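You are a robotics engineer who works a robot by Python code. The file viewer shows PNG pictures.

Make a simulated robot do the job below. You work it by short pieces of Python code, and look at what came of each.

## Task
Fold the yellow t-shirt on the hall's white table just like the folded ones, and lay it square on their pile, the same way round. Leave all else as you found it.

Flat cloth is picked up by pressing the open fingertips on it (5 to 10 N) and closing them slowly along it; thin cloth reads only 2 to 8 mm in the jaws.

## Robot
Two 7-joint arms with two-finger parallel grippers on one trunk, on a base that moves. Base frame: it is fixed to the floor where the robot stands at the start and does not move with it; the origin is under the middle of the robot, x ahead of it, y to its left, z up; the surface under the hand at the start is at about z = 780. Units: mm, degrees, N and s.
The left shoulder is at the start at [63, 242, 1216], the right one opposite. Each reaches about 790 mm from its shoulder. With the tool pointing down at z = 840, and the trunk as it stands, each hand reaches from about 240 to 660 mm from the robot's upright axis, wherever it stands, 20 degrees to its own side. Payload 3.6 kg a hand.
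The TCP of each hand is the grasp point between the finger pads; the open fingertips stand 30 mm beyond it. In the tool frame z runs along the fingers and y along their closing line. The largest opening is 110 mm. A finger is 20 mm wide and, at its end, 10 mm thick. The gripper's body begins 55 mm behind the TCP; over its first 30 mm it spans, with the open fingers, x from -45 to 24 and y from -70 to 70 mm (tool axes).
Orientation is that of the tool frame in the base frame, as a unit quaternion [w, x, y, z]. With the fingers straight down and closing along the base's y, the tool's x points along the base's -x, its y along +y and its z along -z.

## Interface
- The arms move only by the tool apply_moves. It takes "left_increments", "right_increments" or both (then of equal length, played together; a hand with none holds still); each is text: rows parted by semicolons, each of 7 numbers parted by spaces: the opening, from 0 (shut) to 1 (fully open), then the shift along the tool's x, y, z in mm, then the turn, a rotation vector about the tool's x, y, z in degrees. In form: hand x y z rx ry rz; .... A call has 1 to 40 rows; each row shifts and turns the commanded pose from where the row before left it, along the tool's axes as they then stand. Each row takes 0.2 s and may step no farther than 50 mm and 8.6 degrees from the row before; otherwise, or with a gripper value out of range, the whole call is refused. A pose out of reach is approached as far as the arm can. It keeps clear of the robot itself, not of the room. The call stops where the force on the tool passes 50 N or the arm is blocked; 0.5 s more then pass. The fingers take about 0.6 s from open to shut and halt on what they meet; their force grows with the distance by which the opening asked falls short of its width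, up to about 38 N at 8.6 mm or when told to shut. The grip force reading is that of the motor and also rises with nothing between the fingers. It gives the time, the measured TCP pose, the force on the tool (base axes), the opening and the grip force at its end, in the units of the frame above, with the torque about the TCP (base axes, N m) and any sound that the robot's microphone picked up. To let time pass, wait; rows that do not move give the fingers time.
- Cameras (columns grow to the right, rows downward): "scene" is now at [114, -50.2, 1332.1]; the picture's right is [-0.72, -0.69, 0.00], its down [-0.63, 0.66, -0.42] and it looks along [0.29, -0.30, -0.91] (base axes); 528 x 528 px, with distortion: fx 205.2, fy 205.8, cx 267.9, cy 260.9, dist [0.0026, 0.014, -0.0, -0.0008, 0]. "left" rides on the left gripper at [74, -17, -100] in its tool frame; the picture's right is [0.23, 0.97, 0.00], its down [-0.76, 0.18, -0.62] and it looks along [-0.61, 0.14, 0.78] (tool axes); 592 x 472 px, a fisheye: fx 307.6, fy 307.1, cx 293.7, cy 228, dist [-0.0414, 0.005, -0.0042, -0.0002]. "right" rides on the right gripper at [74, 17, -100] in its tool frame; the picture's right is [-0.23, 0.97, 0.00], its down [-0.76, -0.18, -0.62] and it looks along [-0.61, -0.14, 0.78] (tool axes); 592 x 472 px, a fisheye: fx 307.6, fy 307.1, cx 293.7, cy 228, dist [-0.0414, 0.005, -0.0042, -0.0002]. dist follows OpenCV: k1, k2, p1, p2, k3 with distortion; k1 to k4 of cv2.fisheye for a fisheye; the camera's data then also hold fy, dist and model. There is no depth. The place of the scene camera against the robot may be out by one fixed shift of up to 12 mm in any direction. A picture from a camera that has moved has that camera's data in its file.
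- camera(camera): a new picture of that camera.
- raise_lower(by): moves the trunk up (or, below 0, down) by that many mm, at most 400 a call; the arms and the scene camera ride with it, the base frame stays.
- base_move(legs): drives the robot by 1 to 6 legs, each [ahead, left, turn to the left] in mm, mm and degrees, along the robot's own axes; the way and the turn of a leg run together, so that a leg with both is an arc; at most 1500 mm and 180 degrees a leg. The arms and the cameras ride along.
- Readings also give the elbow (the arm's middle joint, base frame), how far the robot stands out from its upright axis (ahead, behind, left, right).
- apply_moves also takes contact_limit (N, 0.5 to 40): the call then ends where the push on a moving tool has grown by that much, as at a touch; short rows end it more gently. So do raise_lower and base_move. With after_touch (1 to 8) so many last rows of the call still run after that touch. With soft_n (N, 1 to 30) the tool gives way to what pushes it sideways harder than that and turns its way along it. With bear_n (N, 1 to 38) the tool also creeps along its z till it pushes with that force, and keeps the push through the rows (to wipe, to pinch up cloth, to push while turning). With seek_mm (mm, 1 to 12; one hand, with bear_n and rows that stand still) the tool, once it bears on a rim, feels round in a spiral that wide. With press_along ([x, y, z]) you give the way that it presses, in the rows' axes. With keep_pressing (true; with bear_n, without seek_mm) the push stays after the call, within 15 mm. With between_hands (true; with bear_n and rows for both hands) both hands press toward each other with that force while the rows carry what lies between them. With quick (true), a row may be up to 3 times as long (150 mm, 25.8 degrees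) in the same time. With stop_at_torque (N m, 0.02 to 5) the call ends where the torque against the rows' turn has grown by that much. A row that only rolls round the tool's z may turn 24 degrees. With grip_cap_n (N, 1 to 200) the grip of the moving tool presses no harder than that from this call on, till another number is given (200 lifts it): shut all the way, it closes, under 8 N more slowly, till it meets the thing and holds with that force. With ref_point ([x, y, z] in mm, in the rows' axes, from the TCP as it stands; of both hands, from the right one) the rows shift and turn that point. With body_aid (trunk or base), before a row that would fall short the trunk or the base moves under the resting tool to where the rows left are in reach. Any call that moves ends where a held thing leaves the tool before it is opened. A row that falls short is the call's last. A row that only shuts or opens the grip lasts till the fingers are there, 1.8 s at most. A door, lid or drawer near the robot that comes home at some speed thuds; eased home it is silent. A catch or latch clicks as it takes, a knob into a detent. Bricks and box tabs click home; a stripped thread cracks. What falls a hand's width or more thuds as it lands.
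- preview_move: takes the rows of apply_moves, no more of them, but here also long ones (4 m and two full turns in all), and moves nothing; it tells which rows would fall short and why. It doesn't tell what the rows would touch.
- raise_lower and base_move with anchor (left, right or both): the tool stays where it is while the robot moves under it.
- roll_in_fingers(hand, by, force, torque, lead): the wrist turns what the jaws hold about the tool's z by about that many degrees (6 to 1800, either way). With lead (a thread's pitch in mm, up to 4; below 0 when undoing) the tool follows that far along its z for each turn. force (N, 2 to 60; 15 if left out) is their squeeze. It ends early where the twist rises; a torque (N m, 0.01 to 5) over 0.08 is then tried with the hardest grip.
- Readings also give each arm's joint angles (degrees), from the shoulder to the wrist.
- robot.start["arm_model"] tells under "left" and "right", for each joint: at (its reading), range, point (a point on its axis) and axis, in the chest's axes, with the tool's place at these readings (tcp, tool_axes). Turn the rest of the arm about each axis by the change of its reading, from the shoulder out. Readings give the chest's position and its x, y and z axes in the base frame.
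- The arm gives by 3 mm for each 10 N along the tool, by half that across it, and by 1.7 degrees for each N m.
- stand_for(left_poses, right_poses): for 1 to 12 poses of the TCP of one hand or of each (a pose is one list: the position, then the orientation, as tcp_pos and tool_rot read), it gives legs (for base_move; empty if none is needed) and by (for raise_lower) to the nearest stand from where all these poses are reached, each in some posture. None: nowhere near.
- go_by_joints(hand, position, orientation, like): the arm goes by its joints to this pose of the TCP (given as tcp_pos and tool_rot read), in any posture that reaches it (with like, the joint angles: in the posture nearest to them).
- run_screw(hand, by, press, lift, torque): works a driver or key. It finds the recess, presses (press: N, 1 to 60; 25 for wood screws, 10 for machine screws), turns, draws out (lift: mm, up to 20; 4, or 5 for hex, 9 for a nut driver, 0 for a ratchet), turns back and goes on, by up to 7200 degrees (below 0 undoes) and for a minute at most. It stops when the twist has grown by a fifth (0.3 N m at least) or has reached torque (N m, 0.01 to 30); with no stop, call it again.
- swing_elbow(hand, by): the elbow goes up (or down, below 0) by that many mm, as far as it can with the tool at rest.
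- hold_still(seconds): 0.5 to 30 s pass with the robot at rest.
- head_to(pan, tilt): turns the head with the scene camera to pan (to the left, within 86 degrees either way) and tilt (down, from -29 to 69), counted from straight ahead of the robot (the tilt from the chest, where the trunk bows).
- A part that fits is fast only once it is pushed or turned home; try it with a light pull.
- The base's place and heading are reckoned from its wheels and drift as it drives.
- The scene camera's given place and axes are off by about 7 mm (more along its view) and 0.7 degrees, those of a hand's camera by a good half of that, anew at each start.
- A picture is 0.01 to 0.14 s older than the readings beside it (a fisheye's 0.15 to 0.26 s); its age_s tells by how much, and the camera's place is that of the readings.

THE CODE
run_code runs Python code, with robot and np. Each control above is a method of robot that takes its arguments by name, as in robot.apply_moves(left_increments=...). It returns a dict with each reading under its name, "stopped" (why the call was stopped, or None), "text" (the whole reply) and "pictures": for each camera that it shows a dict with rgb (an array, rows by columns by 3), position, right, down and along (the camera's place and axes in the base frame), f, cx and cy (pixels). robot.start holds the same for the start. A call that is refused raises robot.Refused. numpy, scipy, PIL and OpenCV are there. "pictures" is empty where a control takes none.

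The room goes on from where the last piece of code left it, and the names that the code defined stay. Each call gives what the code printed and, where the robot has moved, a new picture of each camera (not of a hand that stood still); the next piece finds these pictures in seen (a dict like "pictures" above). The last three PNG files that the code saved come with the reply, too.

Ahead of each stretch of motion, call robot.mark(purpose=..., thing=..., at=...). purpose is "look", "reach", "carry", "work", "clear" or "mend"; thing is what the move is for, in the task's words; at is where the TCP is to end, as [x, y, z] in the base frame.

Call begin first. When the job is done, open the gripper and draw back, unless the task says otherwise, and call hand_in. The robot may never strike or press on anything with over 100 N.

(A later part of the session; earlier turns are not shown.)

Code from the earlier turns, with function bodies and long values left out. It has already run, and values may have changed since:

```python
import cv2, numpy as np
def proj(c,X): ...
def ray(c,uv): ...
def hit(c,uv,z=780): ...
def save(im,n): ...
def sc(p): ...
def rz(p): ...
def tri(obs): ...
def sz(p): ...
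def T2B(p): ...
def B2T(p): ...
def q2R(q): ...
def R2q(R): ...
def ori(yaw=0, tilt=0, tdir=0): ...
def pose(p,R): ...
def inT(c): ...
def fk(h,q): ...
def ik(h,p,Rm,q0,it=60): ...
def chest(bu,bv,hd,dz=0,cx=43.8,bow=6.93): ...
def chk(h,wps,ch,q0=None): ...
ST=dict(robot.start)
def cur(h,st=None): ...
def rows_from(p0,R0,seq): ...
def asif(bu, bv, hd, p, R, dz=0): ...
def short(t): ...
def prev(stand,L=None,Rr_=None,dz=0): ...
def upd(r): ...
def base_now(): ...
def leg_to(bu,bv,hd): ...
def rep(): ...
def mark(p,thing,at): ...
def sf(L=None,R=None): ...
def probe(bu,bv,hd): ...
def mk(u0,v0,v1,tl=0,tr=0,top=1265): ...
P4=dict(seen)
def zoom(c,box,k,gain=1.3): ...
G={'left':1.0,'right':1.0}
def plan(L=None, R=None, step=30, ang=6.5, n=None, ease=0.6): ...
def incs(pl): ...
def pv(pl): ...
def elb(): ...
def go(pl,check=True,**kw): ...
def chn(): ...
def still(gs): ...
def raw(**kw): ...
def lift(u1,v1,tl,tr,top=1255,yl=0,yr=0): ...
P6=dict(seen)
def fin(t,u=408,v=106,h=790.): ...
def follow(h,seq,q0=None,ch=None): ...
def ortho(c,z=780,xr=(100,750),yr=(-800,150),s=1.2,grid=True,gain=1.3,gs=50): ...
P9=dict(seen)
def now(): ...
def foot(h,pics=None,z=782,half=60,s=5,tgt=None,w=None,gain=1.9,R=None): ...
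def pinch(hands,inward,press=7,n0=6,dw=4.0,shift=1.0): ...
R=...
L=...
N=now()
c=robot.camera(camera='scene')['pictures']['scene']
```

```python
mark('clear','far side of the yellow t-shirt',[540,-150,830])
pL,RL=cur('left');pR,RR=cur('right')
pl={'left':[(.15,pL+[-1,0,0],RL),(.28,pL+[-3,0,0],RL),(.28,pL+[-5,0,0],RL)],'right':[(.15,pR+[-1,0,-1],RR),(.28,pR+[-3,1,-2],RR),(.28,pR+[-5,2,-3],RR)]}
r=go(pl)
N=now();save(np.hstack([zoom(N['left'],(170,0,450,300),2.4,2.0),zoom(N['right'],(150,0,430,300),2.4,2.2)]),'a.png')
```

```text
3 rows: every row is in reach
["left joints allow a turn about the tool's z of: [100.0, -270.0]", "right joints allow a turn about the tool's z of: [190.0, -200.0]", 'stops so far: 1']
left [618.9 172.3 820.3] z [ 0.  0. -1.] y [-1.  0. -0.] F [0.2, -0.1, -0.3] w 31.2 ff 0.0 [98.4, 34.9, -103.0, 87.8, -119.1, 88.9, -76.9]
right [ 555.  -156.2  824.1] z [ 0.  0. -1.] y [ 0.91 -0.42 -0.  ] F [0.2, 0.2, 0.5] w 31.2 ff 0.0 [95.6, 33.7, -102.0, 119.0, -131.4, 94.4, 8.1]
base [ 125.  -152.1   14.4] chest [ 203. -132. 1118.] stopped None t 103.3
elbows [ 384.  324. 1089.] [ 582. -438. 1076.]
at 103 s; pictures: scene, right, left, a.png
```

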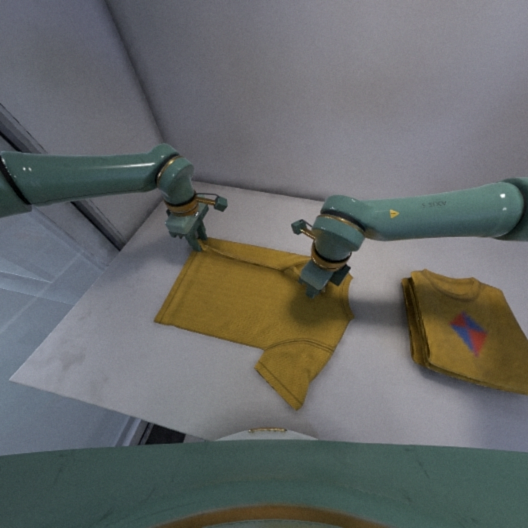

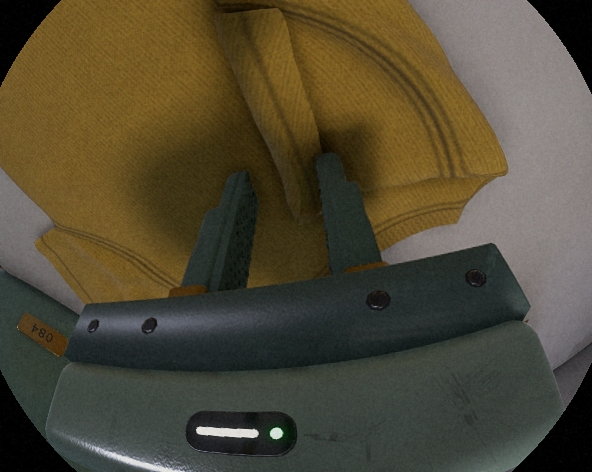

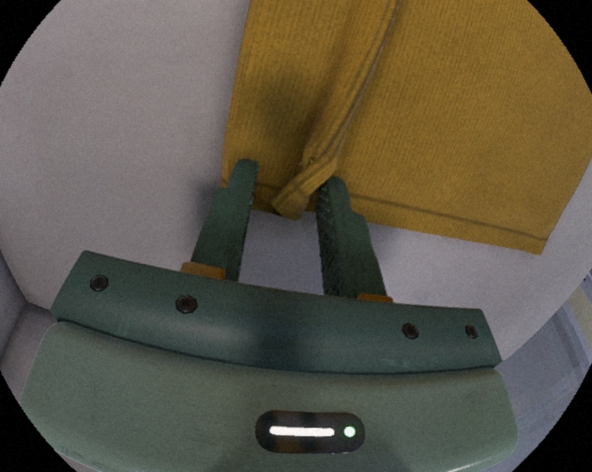

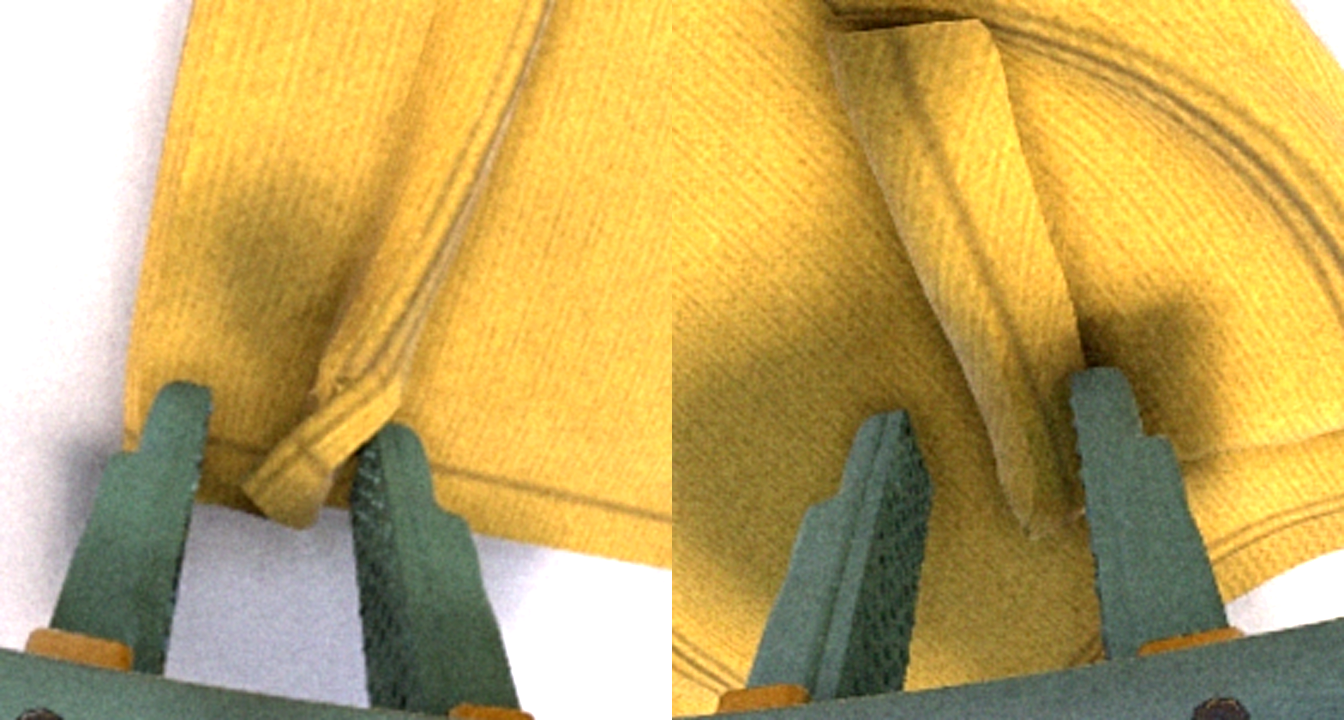

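```python
mark('work','smooth the far side of the yellow t-shirt',[513,-103,818])
L=[([612,171,817.5],ori(90),.28),([566,168,817],ori(90),.28),([556,160,835],ori(90),.28)]
R=[([570,-133,818],ori(-115),.28),([516,-106,816.5],ori(-115),.28),([508,-104,835],ori(-115),.28)]
pl=plan(L,R,step=9,ease=.3);E,q=follow('left',pl['left']);print(E[:,1].max())
r=go(pl)
N=now();c=robot.camera(camera='scene')['pictures']['scene']
save(ortho(inT(c),z=785,xr=(280,760),yr=(-330,260),s=2,gain=1.6),'a.png')
```

```text
354.04893395238497
14 rows: every row is in reach
["left joints allow a turn about the tool's z of: [110.0, -260.0]", "right joints allow a turn about the tool's z of: [180.0, -210.0]", 'stops so far: 1']
left [556.1 159.6 835.4] z [ 0.  0. -1.] y [-1. -0. -0.] F [0.2, -0.1, -0.9] w 31.2 ff 0.0 [100.3, 42.9, -103.5, 106.2, -122.8, 90.6, -66.9]
right [ 508.4 -103.3  834.3] z [ 0.  0. -1.] y [ 0.91 -0.42 -0.  ] F [-0.1, -0.2, -0.1] w 31.2 ff 0.0 [95.1, 22.5, -100.2, 119.3, -132.7, 98.4, 17.6]
base [ 125.  -152.1   14.4] chest [ 203. -132. 1118.] stopped None t 106.6
elbows [ 353.  353. 1098.] [ 590. -378. 1071.]
at 107 s; pictures: scene, right, left, a.png
```

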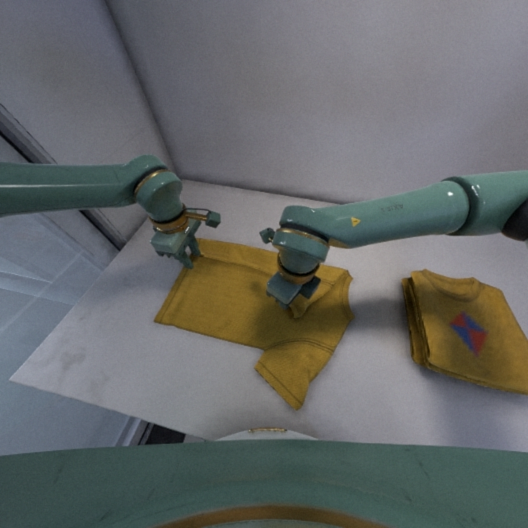

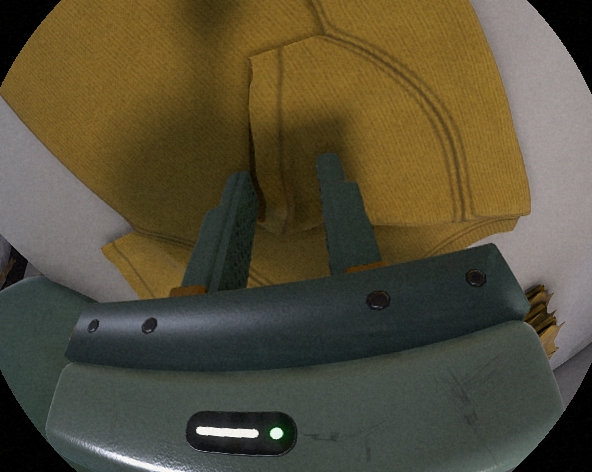

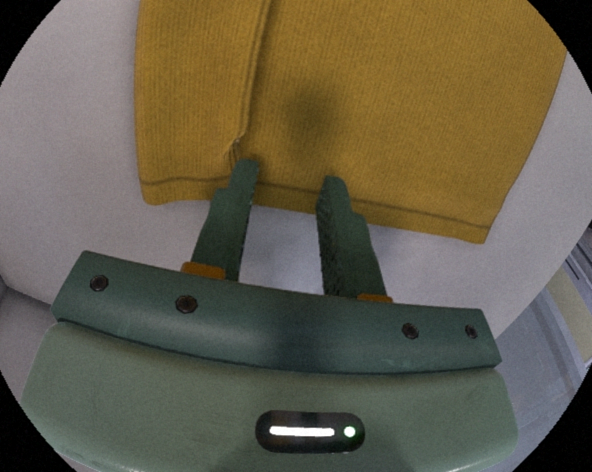

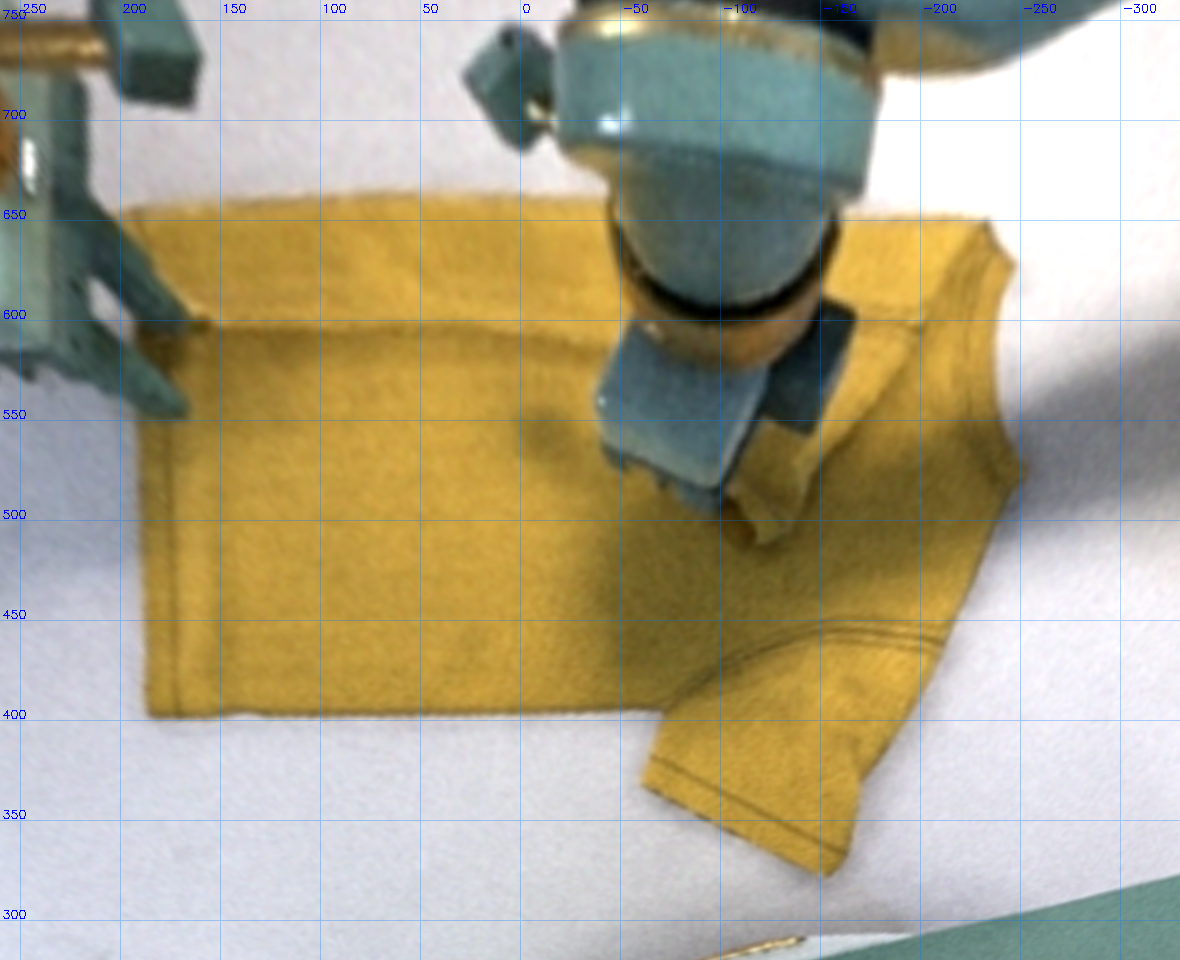

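```python
P10=dict(N,scene=c)
save(np.hstack([zoom(P4['right'],(160,20,440,290),2.4,1.6),zoom(P6['left'],(130,70,260,205),4.8,1.8)]),'a.png')
save(np.hstack([zoom(P4['scene'],(355,260,475,380),5,1.6),zoom(P10['scene'],(390,260,528,410),4,1.6)]),'b.png')
def kite(c,box):
    im=c['rgb'][box[1]:box[3],box[0]:box[2]].astype(float);im=cv2.GaussianBlur(im,(0,0),.7)
    m=(im[...,2]>0.62*im[...,1]+4)&(im.sum(-1)>90)&((im[...,0]>1.5*im[...,1])|(im[...,2]>im[...,1]*1.08))
    ys,xs=np.nonzero(m);return (xs.mean()+box[0],ys.mean()+box[1]),m.sum()
ks=[(P4['right'],(255,80,355,200)),(P6['left'],(172,103,212,155)),(P4['scene'],(395,303,430,340)),(P10['scene'],(445,308,492,362))]
obs=[(inT(c_),kite(c_,b)[0]) for c_,b in ks];print([kite(c_,b) for c_,b in ks])
print(tri(obs));print(tri(obs[:2]));print(tri([obs[0],obs[2]]))
```

```text
[((np.float64(305.1355353075171), np.float64(141.92910022779043)), np.int64(3512)), ((np.float64(192.10216718266253), np.float64(129.3513931888545)), np.int64(646)), ((np.float64(411.26602564102564), np.float64(321.6698717948718)), np.int64(312)), ((np.float64(468.8704225352113), np.float64(331.85352112676054)), np.int64(710))]
(array([ 527.02947774, -450.53491201,  831.28815682]), [np.float64(12.9), np.float64(4.9), np.float64(1.3), np.float64(1.1)])
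(array([ 523.29118348, -450.55862193,  837.94599555]), [np.float64(12.1), np.float64(5.4)])
(array([ 523.52868733, -450.01434425,  826.69232262]), [np.float64(6.7), np.float64(2.2)])
at 107 s; pictures: a.png, b.png
```

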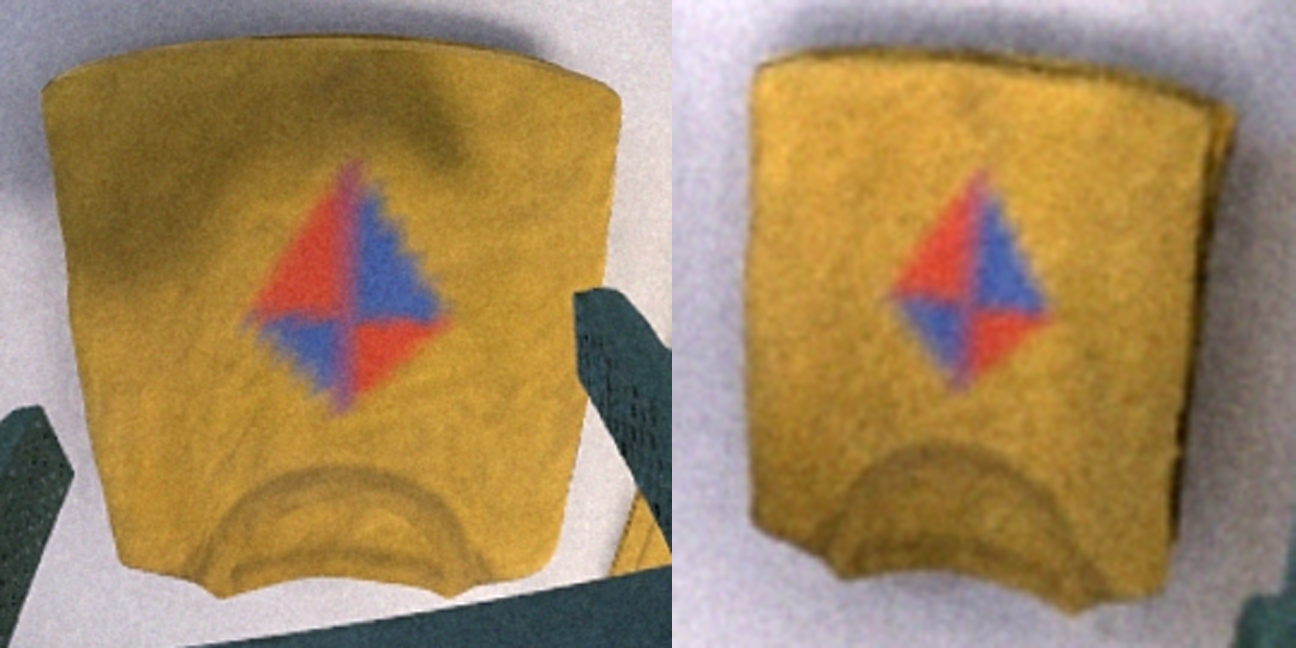

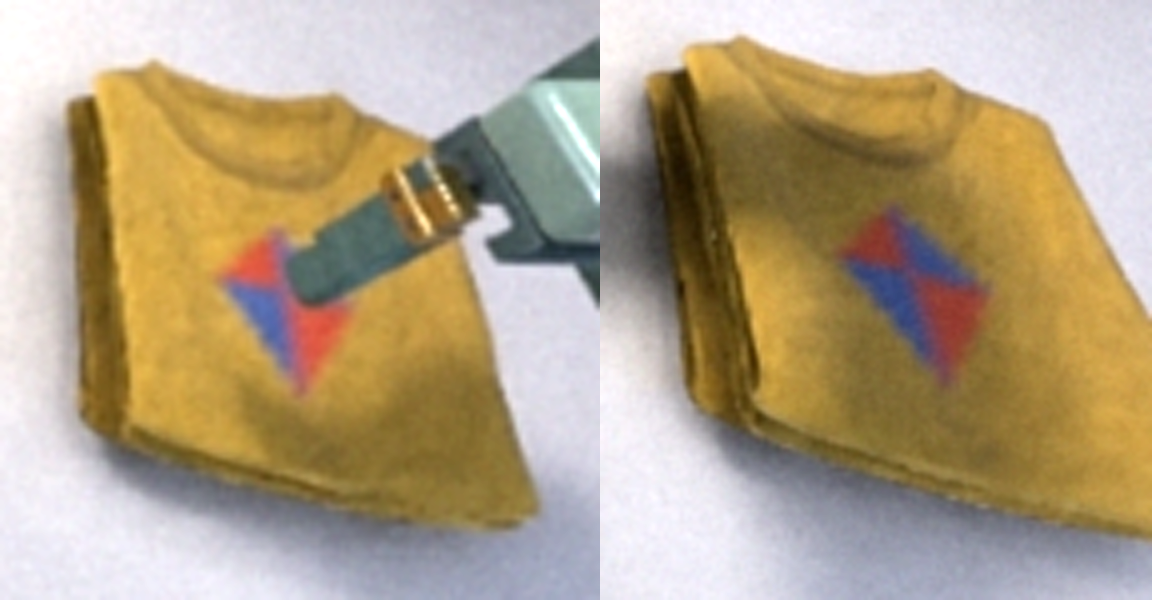

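```python
save(np.hstack([ortho(inT(P6['left']),z=828,xr=(400,700),yr=(-580,-330),s=2.4,gain=1.7,gs=20),ortho(inT(P4['scene']),z=828,xr=(400,700),yr=(-580,-330),s=2.4,gain=1.5,gs=20)]),'a.png')
save(ortho(inT(P10['right']),z=786,xr=(400,700),yr=(-280,20),s=3.2,gain=2.0,gs=20),'b.png')
```

```text
at 107 s; pictures: a.png, b.png
```

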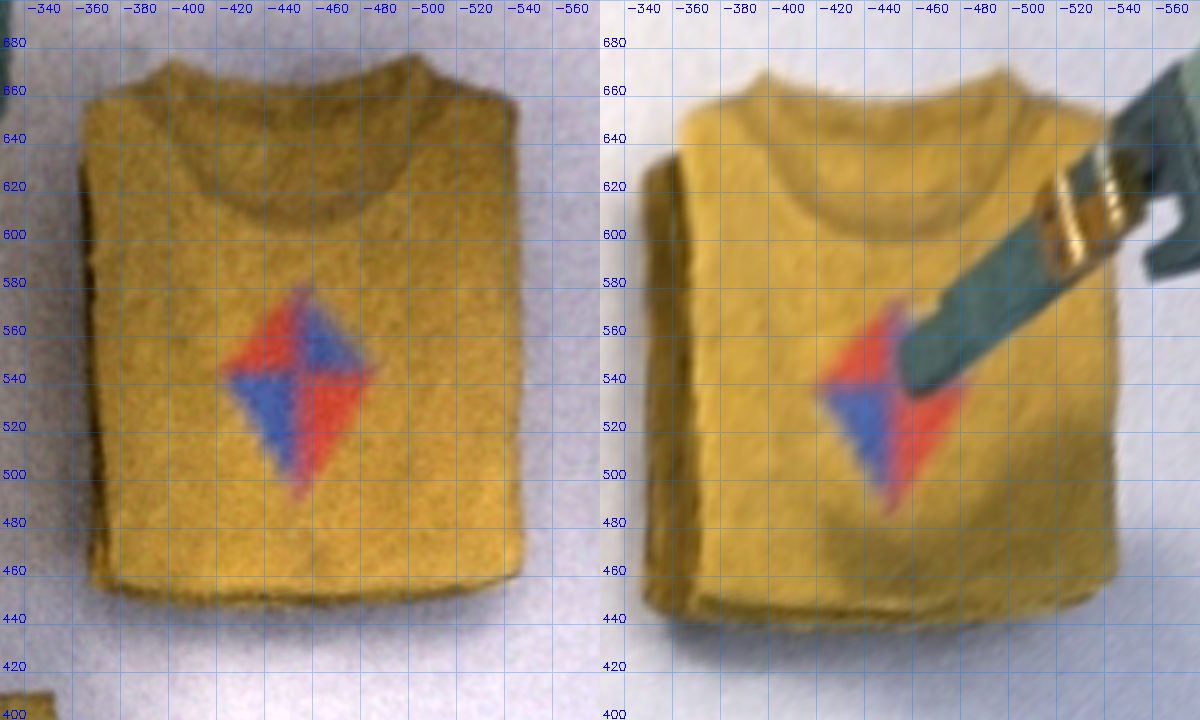

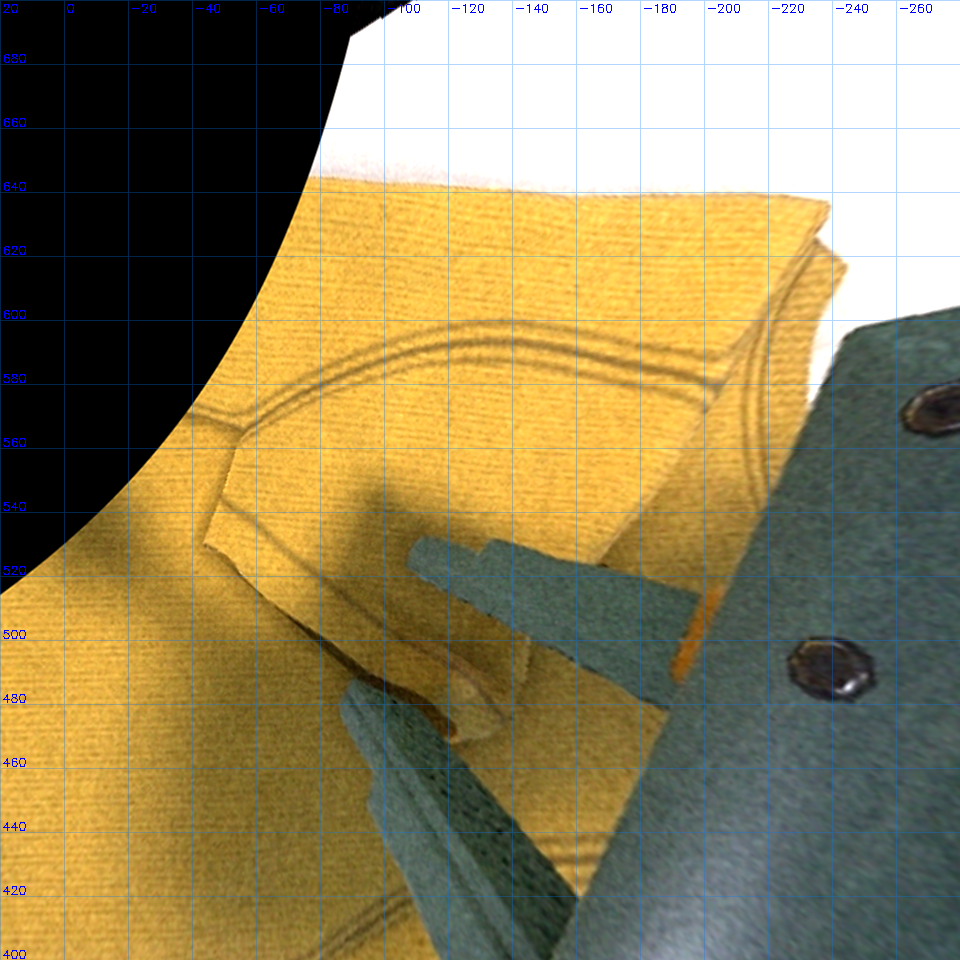

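```python
mark('mend','far side fold of the yellow t-shirt at the shoulder',[588,-196,812])
Rm=ori(-90,2.3,0)
r=go(plan(R=[([550,-165,838],ori(-98,1,0),.40),([570,-196,818],Rm,.47)],step=20))
r=raw(right_increments=still([.47]*6),bear_n=4);print('torque',B2T(ST['right_torque']))
N=now();save(foot('right',N,z=785,half=90,s=5),'a.png')
```

```text
8 rows: every row is in reach
["right joints allow a turn about the tool's z of: [220.0, -170.0]", 'stops so far: 1']
left [556.1 159.5 835.2] z [ 0.  0. -1.] y [-1.  0. -0.] F [0.0, 0.2, -0.8] w 31.2 ff 0.0 [100.2, 42.9, -103.5, 106.2, -122.8, 90.6, -67.0]
right [ 569.3 -197.1  818.3] z [ 0.04 -0.   -1.  ] y [1.   0.   0.04] F [-0.2, 0.2, 0.3] w 50.3 ff 0.1 [100.1, 40.2, -108.8, 122.3, -131.3, 88.7, -16.8]
base [ 125.  -152.1   14.4] chest [ 203. -132. 1118.] stopped None t 108.5
elbows [ 353.  353. 1098.] [ 574. -472. 1094.]
['stops so far: 1']
left [556.1 159.6 835.2] z [ 0.  0. -1.] y [-1.  0. -0.] F [0.0, 0.2, -0.7] w 31.2 ff 0.2 [100.2, 42.8, -103.5, 106.2, -122.8, 90.6, -67.0]
right [ 569.2 -196.6  813.1] z [ 0.04 -0.   -1.  ] y [ 1.   -0.    0.04] F [0.4, 0.1, 2.3] w 50.3 ff 0.0 [99.5, 40.0, -109.1, 121.8, -131.9, 88.2, -16.4]
base [ 125.  -152.1   14.4] chest [ 203. -132. 1118.] stopped None t 109.9
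torque [-0.04311238  0.02532434  0.01      ]
at 110 s; pictures: scene, right, a.png
```

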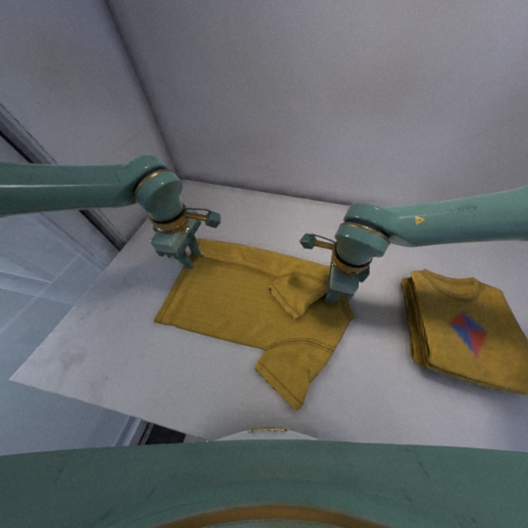

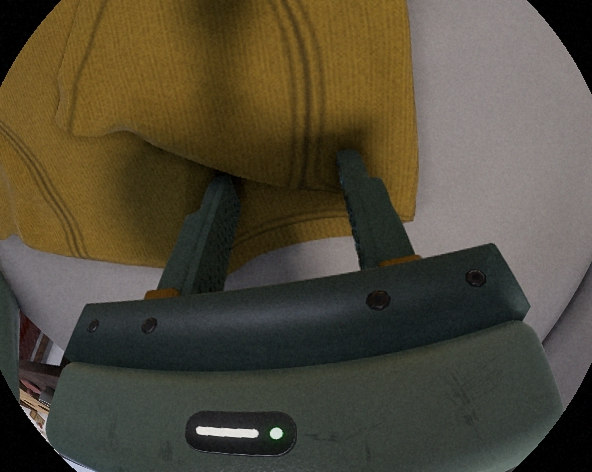

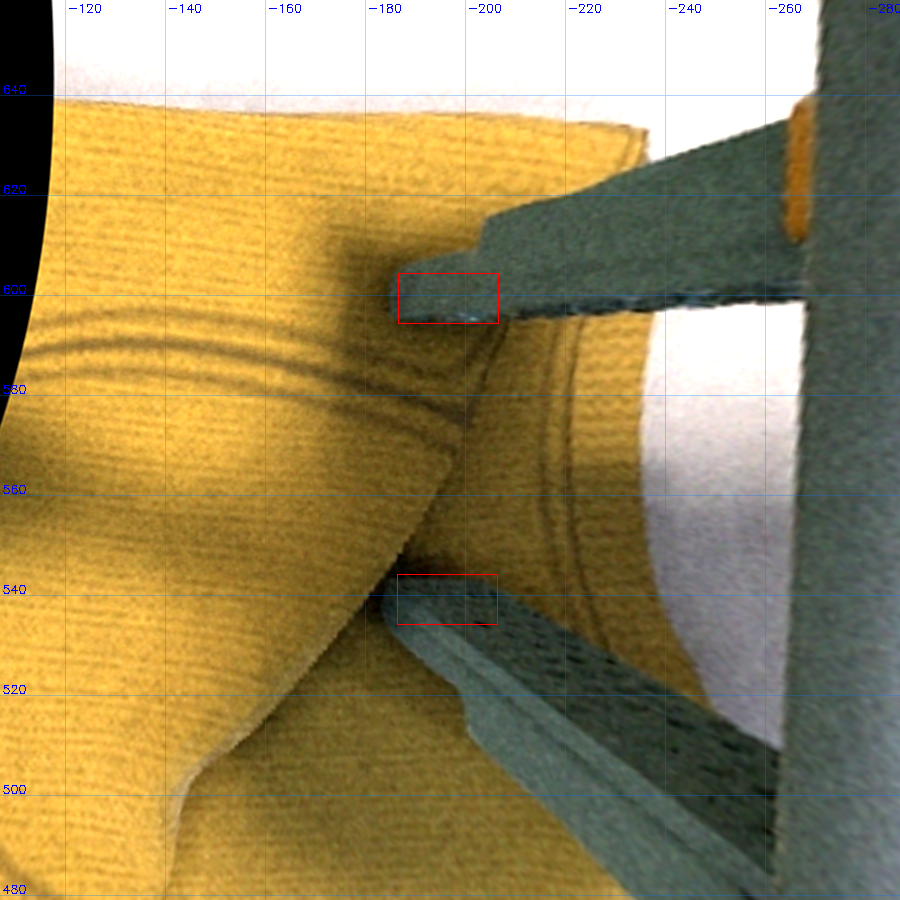

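```python
rows='; '.join('%.3f 0 2.5 0 0 0 0'%((51.7+5*i)/110) for i in range(1,7));G['right']=81.7/110
r=raw(right_increments=rows,bear_n=4);print('torque',B2T(ST['right_torque']))
N=now();save(foot('right',N,z=785,half=100,s=4.5),'a.png')
```

```text
['stops so far: 1']
left [556.  159.5 835.1] z [ 0.  0. -1.] y [-1.  0. -0.] F [0.1, 0.2, -0.8] w 31.2 ff 0.1 [100.2, 42.8, -103.5, 106.2, -122.8, 90.6, -67.0]
right [ 584.4 -196.5  813. ] z [ 0.03 -0.   -1.  ] y [ 1.   -0.    0.03] F [-0.8, 0.3, 2.4] w 81.9 ff 0.0 [99.6, 40.0, -108.6, 118.6, -129.6, 87.5, -19.9]
base [ 125.  -152.1   14.4] chest [ 203. -132. 1118.] stopped None t 111.6
torque [-0.0362388   0.06071861  0.01      ]
at 112 s; pictures: scene, right, a.png
```

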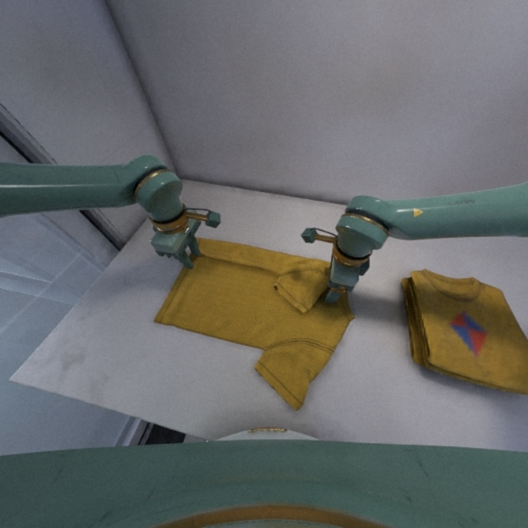

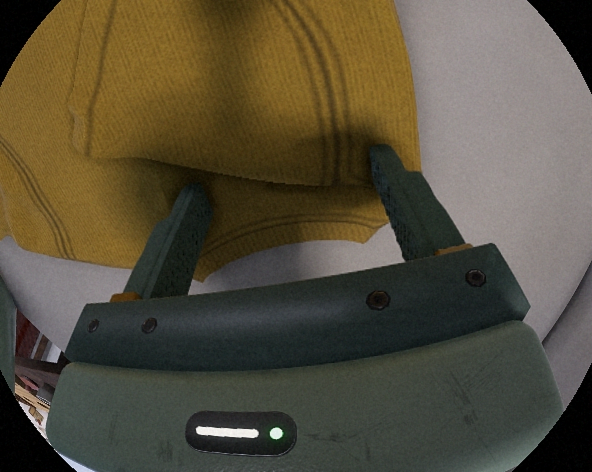

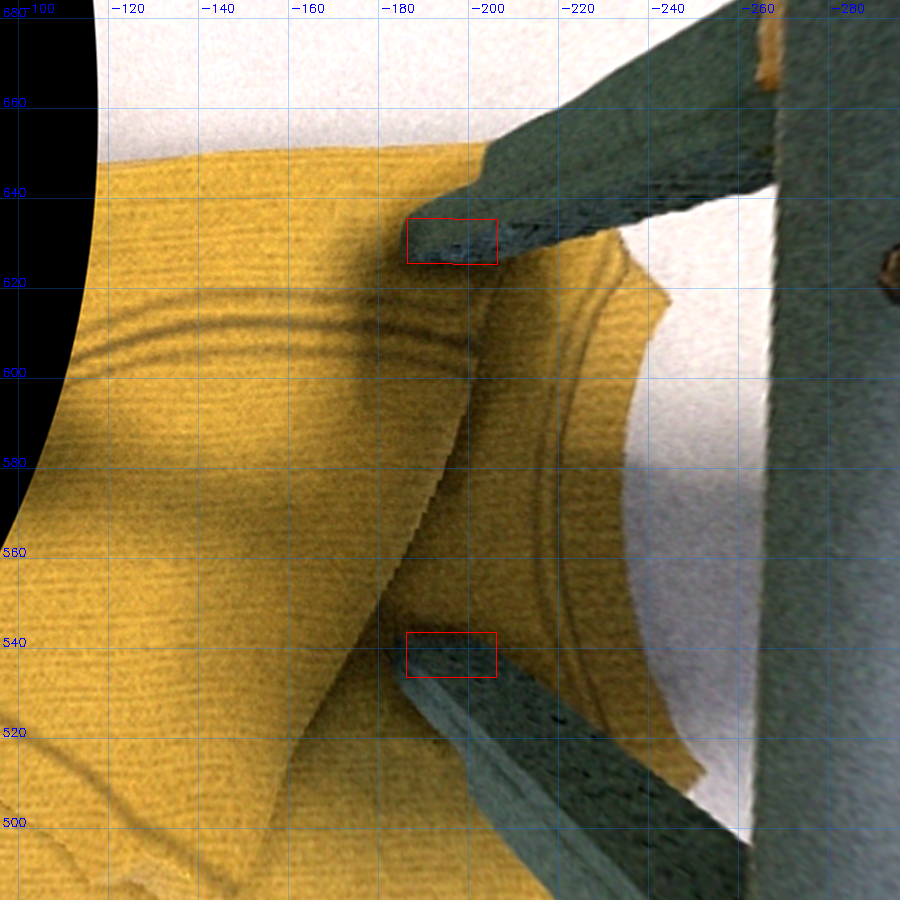

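```python
mark('clear','far side of the yellow t-shirt',[565,-165,870])
g=G['right']
r=go(plan([([556,160,845],ori(90),.28),([556,160,862],ori(90),.28)],[([584,-196,832],Rm,g),([565,-165,870],ori(-100),.4)],step=22))
mark('reach','near sleeve and near hem corner of the yellow t-shirt',[350,-140,810])
l=leg_to(20,-176,14.4);print(l)
r=upd(robot.base_move(legs=[l]));print(r['text'][-100:]);rep();elb()
N=now();c=robot.camera(camera='scene')['pictures']['scene'];P11=dict(N,scene=c)
save(ortho(inT(c),z=783,xr=(280,760),yr=(-330,260),s=2,gain=1.6),'a.png')
save(ortho(inT(N['right']),z=783,xr=(290,700),yr=(-300,20),s=2.6,gain=1.9,gs=20),'b.png')
```

```text
4 rows: every row is in reach
["left joints allow a turn about the tool's z of: [110.0, -270.0]", "right joints allow a turn about the tool's z of: [210.0, -170.0]", 'stops so far: 1']
left [556.4 160.2 862.4] z [-0.  0. -1.] y [-1. -0.  0.] F [0.1, 0.2, -0.2] w 31.2 ff 0.0 [103.6, 43.3, -102.8, 107.2, -120.9, 93.9, -68.4]
right [ 565.3 -165.   868.8] z [ 0.01 -0.   -1.  ] y [ 0.98 -0.17  0.01] F [-0.2, -0.2, -0.1] w 44.1 ff 0.0 [103.8, 35.6, -102.4, 120.8, -124.7, 95.7, -8.9]
base [ 125.  -152.1   14.4] chest [ 203. -132. 1118.] stopped None t 112.9
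elbows [ 352.  355. 1113.] [ 582. -448. 1114.]
[-107.6, 3.0, 0.0]
], [0.1458, 0.9893, -0.0001], [0.2144, -0.0315, 0.9762]]
head pan, tilt: [0.0, 55.0]
stops so far: 1
left [455.  136.8 862.1] z [-0.  0. -1.] y [-1. -0.  0.] F [0.3, 0.3, -0.9] w 31.2 ff 0.1 [103.6, 43.3, -102.8, 107.2, -120.9, 93.9, -68.4]
right [ 462.6 -188.4  868.2] z [ 0.01 -0.   -1.  ] y [ 0.98 -0.17  0.01] F [0.0, 0.3, 0.0] w 44.1 ff 0.1 [103.7, 35.6, -102.4, 120.9, -124.7, 95.6, -8.9]
base [  22.8 -176.3   14.4] chest [ 101. -155. 1118.] stopped None t 114.5
elbows [ 250.  332. 1113.] [ 480. -471. 1114.]
at 115 s; pictures: scene, right, left, a.png, b.png
```

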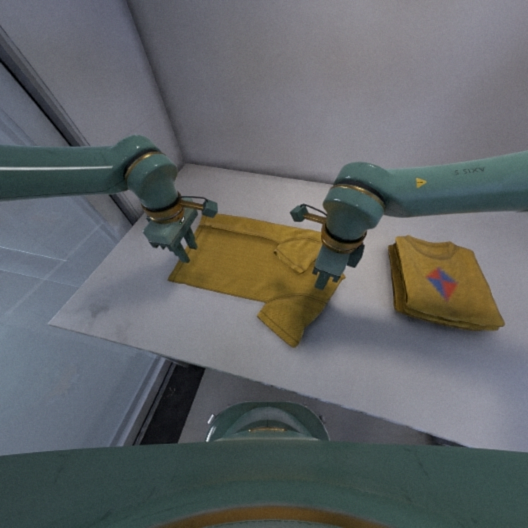

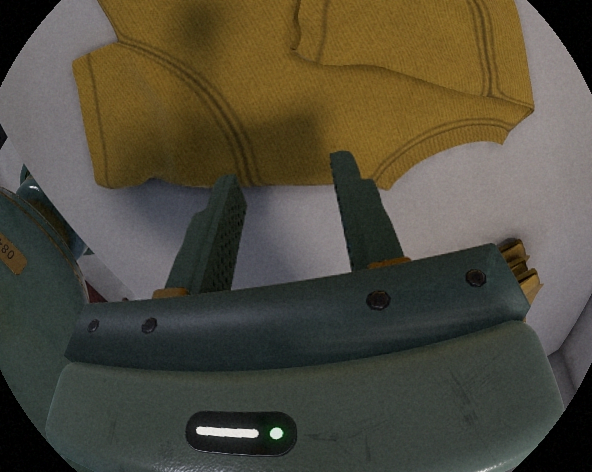

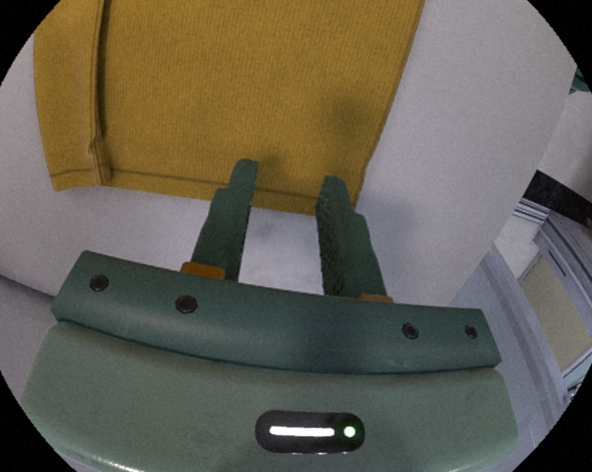

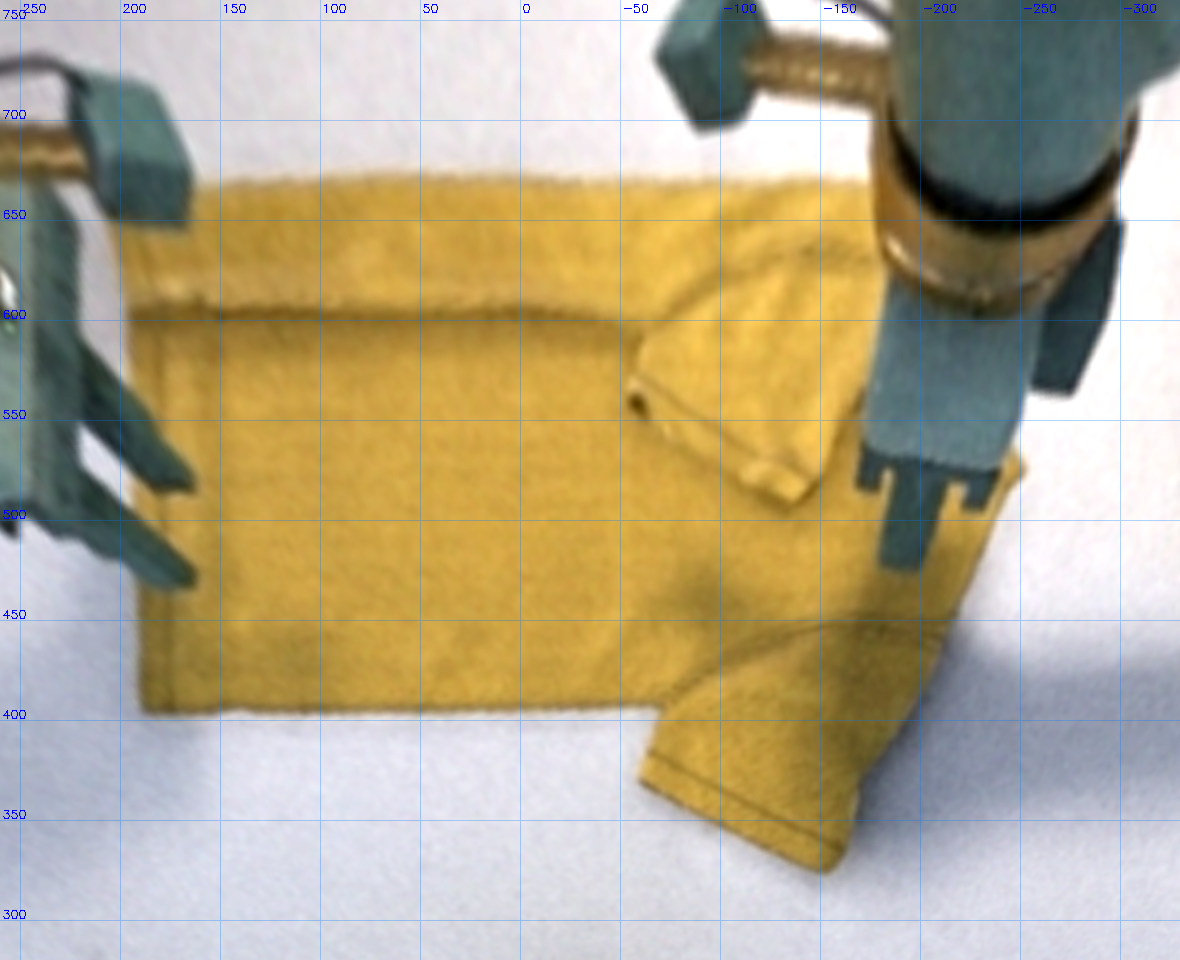

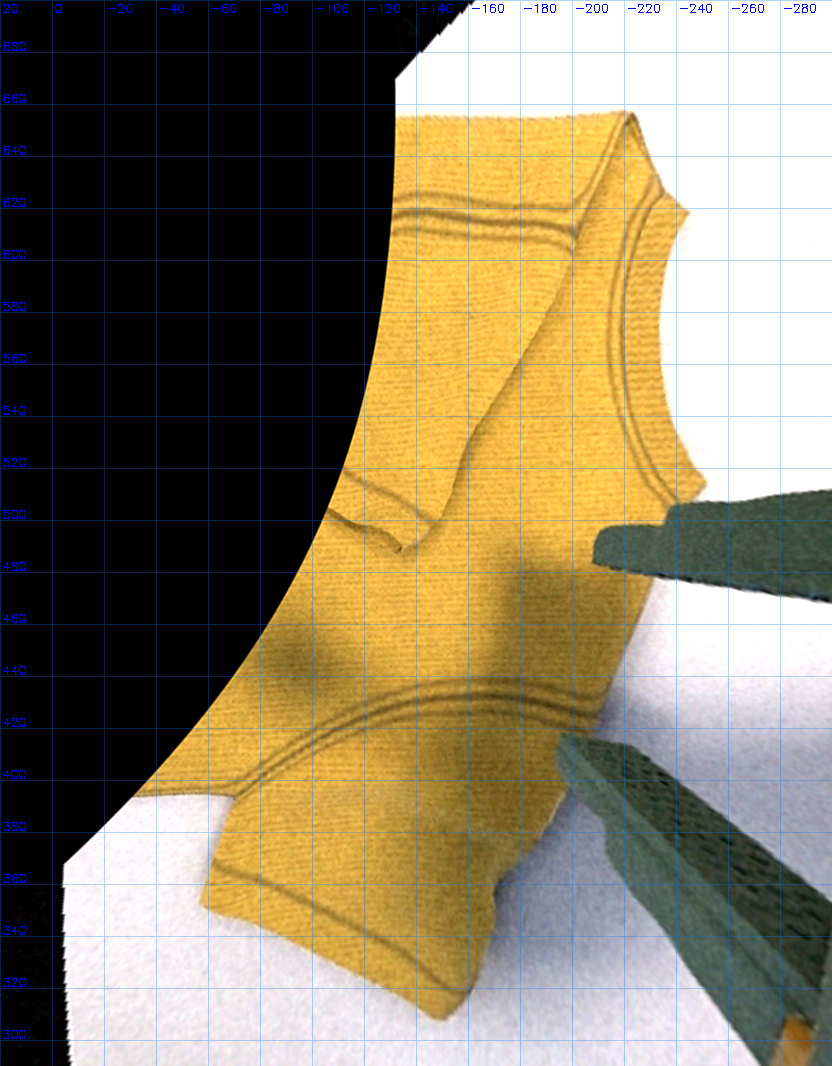

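```python
pl=plan([([432,162,850],ori(90),.28),([421,170,826],ori(90),.28)],[([375,-152,856],ori(-110),.3),([337,-142,828],ori(-115),.28)],step=26)
E,q=follow('left',pl['left']);print(E[:,1].max())
r=go(pl)
N=now();save(np.hstack([foot('left',N),foot('right',N)]),'a.png')
```

```text
356.2345362376209
7 rows: every row is in reach
["left joints allow a turn about the tool's z of: [110.0, -270.0]", "right joints allow a turn about the tool's z of: [160.0, -230.0]", 'stops so far: 1']
left [420.6 170.3 825.9] z [-0.  0. -1.] y [-1. -0.  0.] F [-0.2, -0.2, -0.4] w 31.2 ff 0.0 [99.8, 51.1, -105.3, 112.1, -124.5, 89.2, -68.3]
right [ 336.4 -142.5  827.7] z [ 0.  0. -1.] y [ 0.91 -0.42 -0.  ] F [0.1, 0.1, 0.0] w 30.8 ff 0.0 [92.9, 19.7, -103.0, 131.0, -139.1, 101.0, 31.2]
base [  23.  -176.2   14.4] chest [ 101. -155. 1118.] stopped None t 116.3
elbows [ 215.  355. 1097.] [ 487. -387. 1057.]
at 116 s; pictures: scene, right, left, a.png
```

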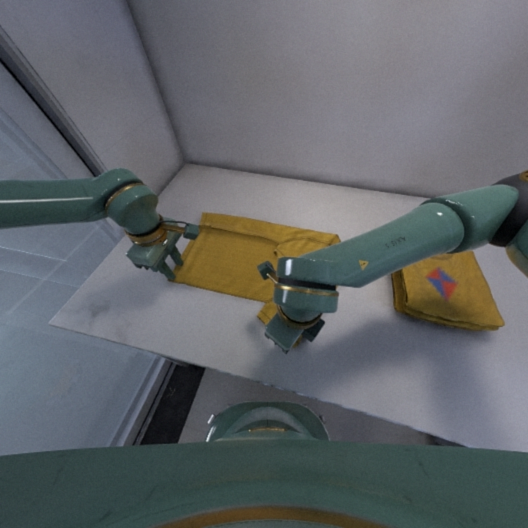

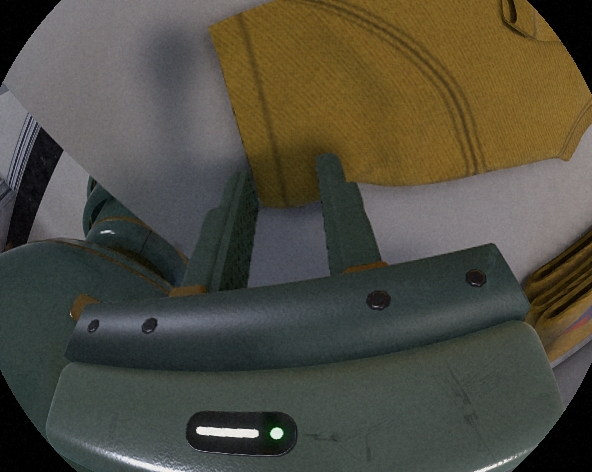

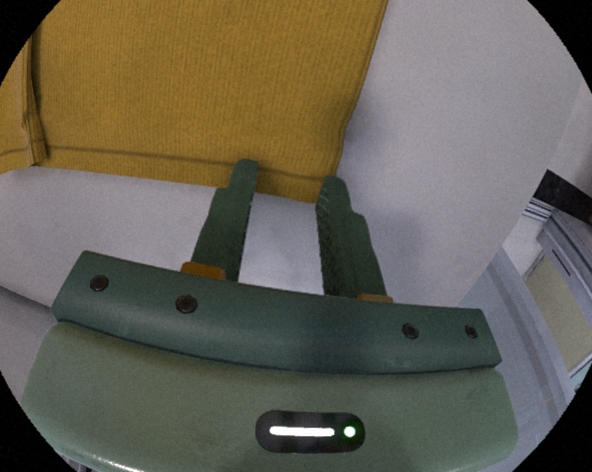

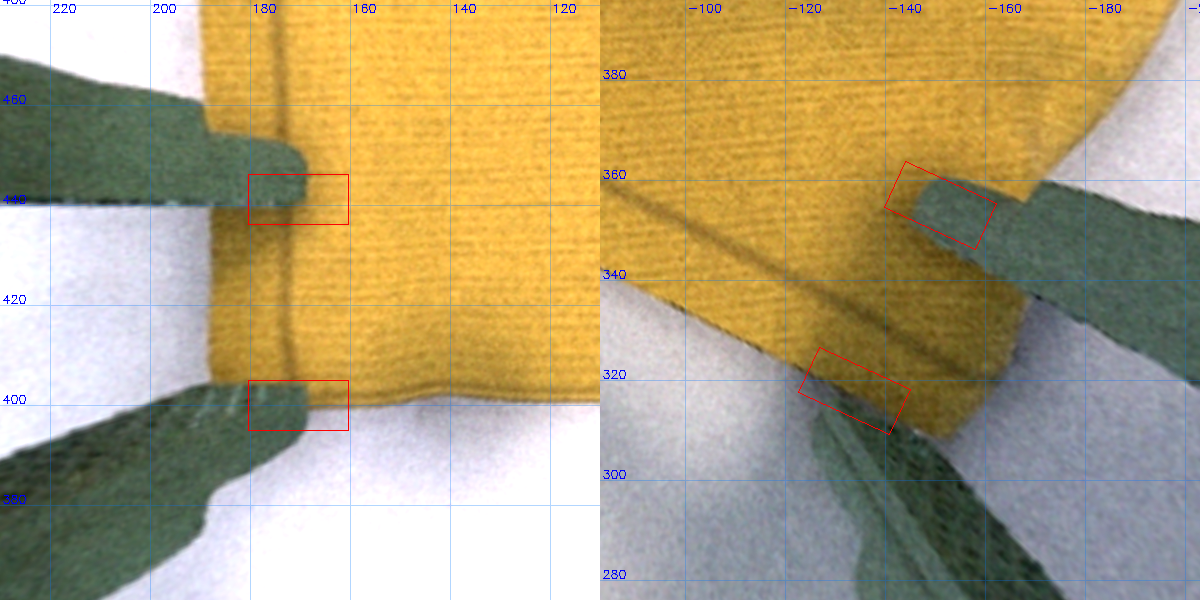

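```python
r=go(plan([([421.5,171,813.5],ori(90),.28)],[([338,-142.5,815],ori(-115),.28)],step=12))
mark('work','pinch the near sleeve and near hem corner',[350,-148,810])
r=pinch(['left','right'],{'left':[1,0,0],'right':[1,0,0]})
if ST['left_grip_width']>2 and ST['right_grip_width']>2 and not r['stopped']:
    mark('work','fold the near side of the yellow t-shirt in',[563,-148,830])
    L=[([437,171,825],ori(90),0),([454,171,840],ori(90),0),([476,171,846],ori(90),0),([494,171,839],ori(90),0),([505,171,825],ori(90),0)]
    R=[([356,-149,842],ori(-113),0),([405,-149,876],ori(-103),0),([476,-149,888],ori(-90),0),([530,-148,868],ori(-76),0),([564,-148,831],ori(-66),0)]
    pl=plan(L,R,step=16,ease=.4);E,q=follow('left',pl['left']);print(E[:,1].max())
    r=go(pl)
N=now();c=robot.camera(camera='scene')['pictures']['scene']
save(ortho(inT(c),z=785,xr=(380,760),yr=(-330,260),s=2,gain=1.6),'a.png')
save(np.hstack([ortho(inT(N['left']),z=785,xr=(420,700),yr=(50,220),s=2.6,gain=1.9,gs=20),ortho(inT(N['right']),z=786,xr=(420,700),yr=(-280,0),s=2.6,gain=2.0,gs=20)]),'b.png')
```

```text
2 rows: every row is in reach
["left joints allow a turn about the tool's z of: [110.0, -270.0]", "right joints allow a turn about the tool's z of: [160.0, -240.0]", 'stops so far: 1']
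left [421.5 170.5 814. ] z [ 0. -0. -1.] y [-1.  0. -0.] F [0.1, 0.2, -0.3] w 31.2 ff 0.1 [98.1, 51.1, -105.3, 111.4, -125.3, 87.2, -67.7]
right [ 338.6 -142.8  815.7] z [-0.01 -0.01 -1.  ] y [ 0.91 -0.42 -0.  ] F [-0.4, 0.3, 0.1] w 30.8 ff 0.0 [91.7, 19.7, -104.2, 129.3, -139.6, 100.0, 30.4]
base [  23.  -176.2   14.4] chest [ 101. -155. 1118.] stopped None t 117.1
elbows [ 213.  356. 1090.] [ 486. -387. 1051.]
['stops so far: 1']
left [435.1 169.8 809.9] z [ 0.01  0.   -1.  ] y [-1.    0.   -0.01] F [-1.8, 0.9, 8.0] w 3.1 ff 10.4 [97.5, 48.8, -105.1, 107.9, -124.9, 86.7, -68.7]
right [ 349.4 -147.5  812.2] z [-0. -0. -1.] y [ 0.91 -0.42 -0.  ] F [-0.3, 1.2, 7.2] w 4.7 ff 12.1 [91.8, 21.7, -104.6, 128.7, -139.6, 98.6, 28.6]
base [  23.  -176.2   14.4] chest [ 100. -155. 1118.] stopped None t 120.4
349.6940855730981
20 rows: every row is in reach
["left joints allow a turn about the tool's z of: [90.0, -270.0]", "right joints allow a turn about the tool's z of: [250.0, -110.0]", 'stops so far: 1']
left [505.2 172.1 821.8] z [-0.  0. -1.] y [-1.  0.  0.] F [-0.2, 0.0, 0.4] w 3.1 ff 9.7 [98.8, 39.0, -103.3, 90.1, -119.1, 88.8, -78.6]
right [ 565.2 -149.8  827.4] z [ 0.  0. -1.] y [0.92 0.4  0.  ] F [-0.4, 0.5, 0.6] w 4.3 ff 10.6 [102.1, 25.4, -107.2, 91.5, -116.1, 86.2, -58.1]
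base [  23.  -176.2   14.4] chest [ 101. -155. 1118.] stopped None t 125.2
elbows [ 268.  317. 1091.] [ 491. -417. 1104.]
at 125 s; pictures: scene, right, left, a.png, b.png
```

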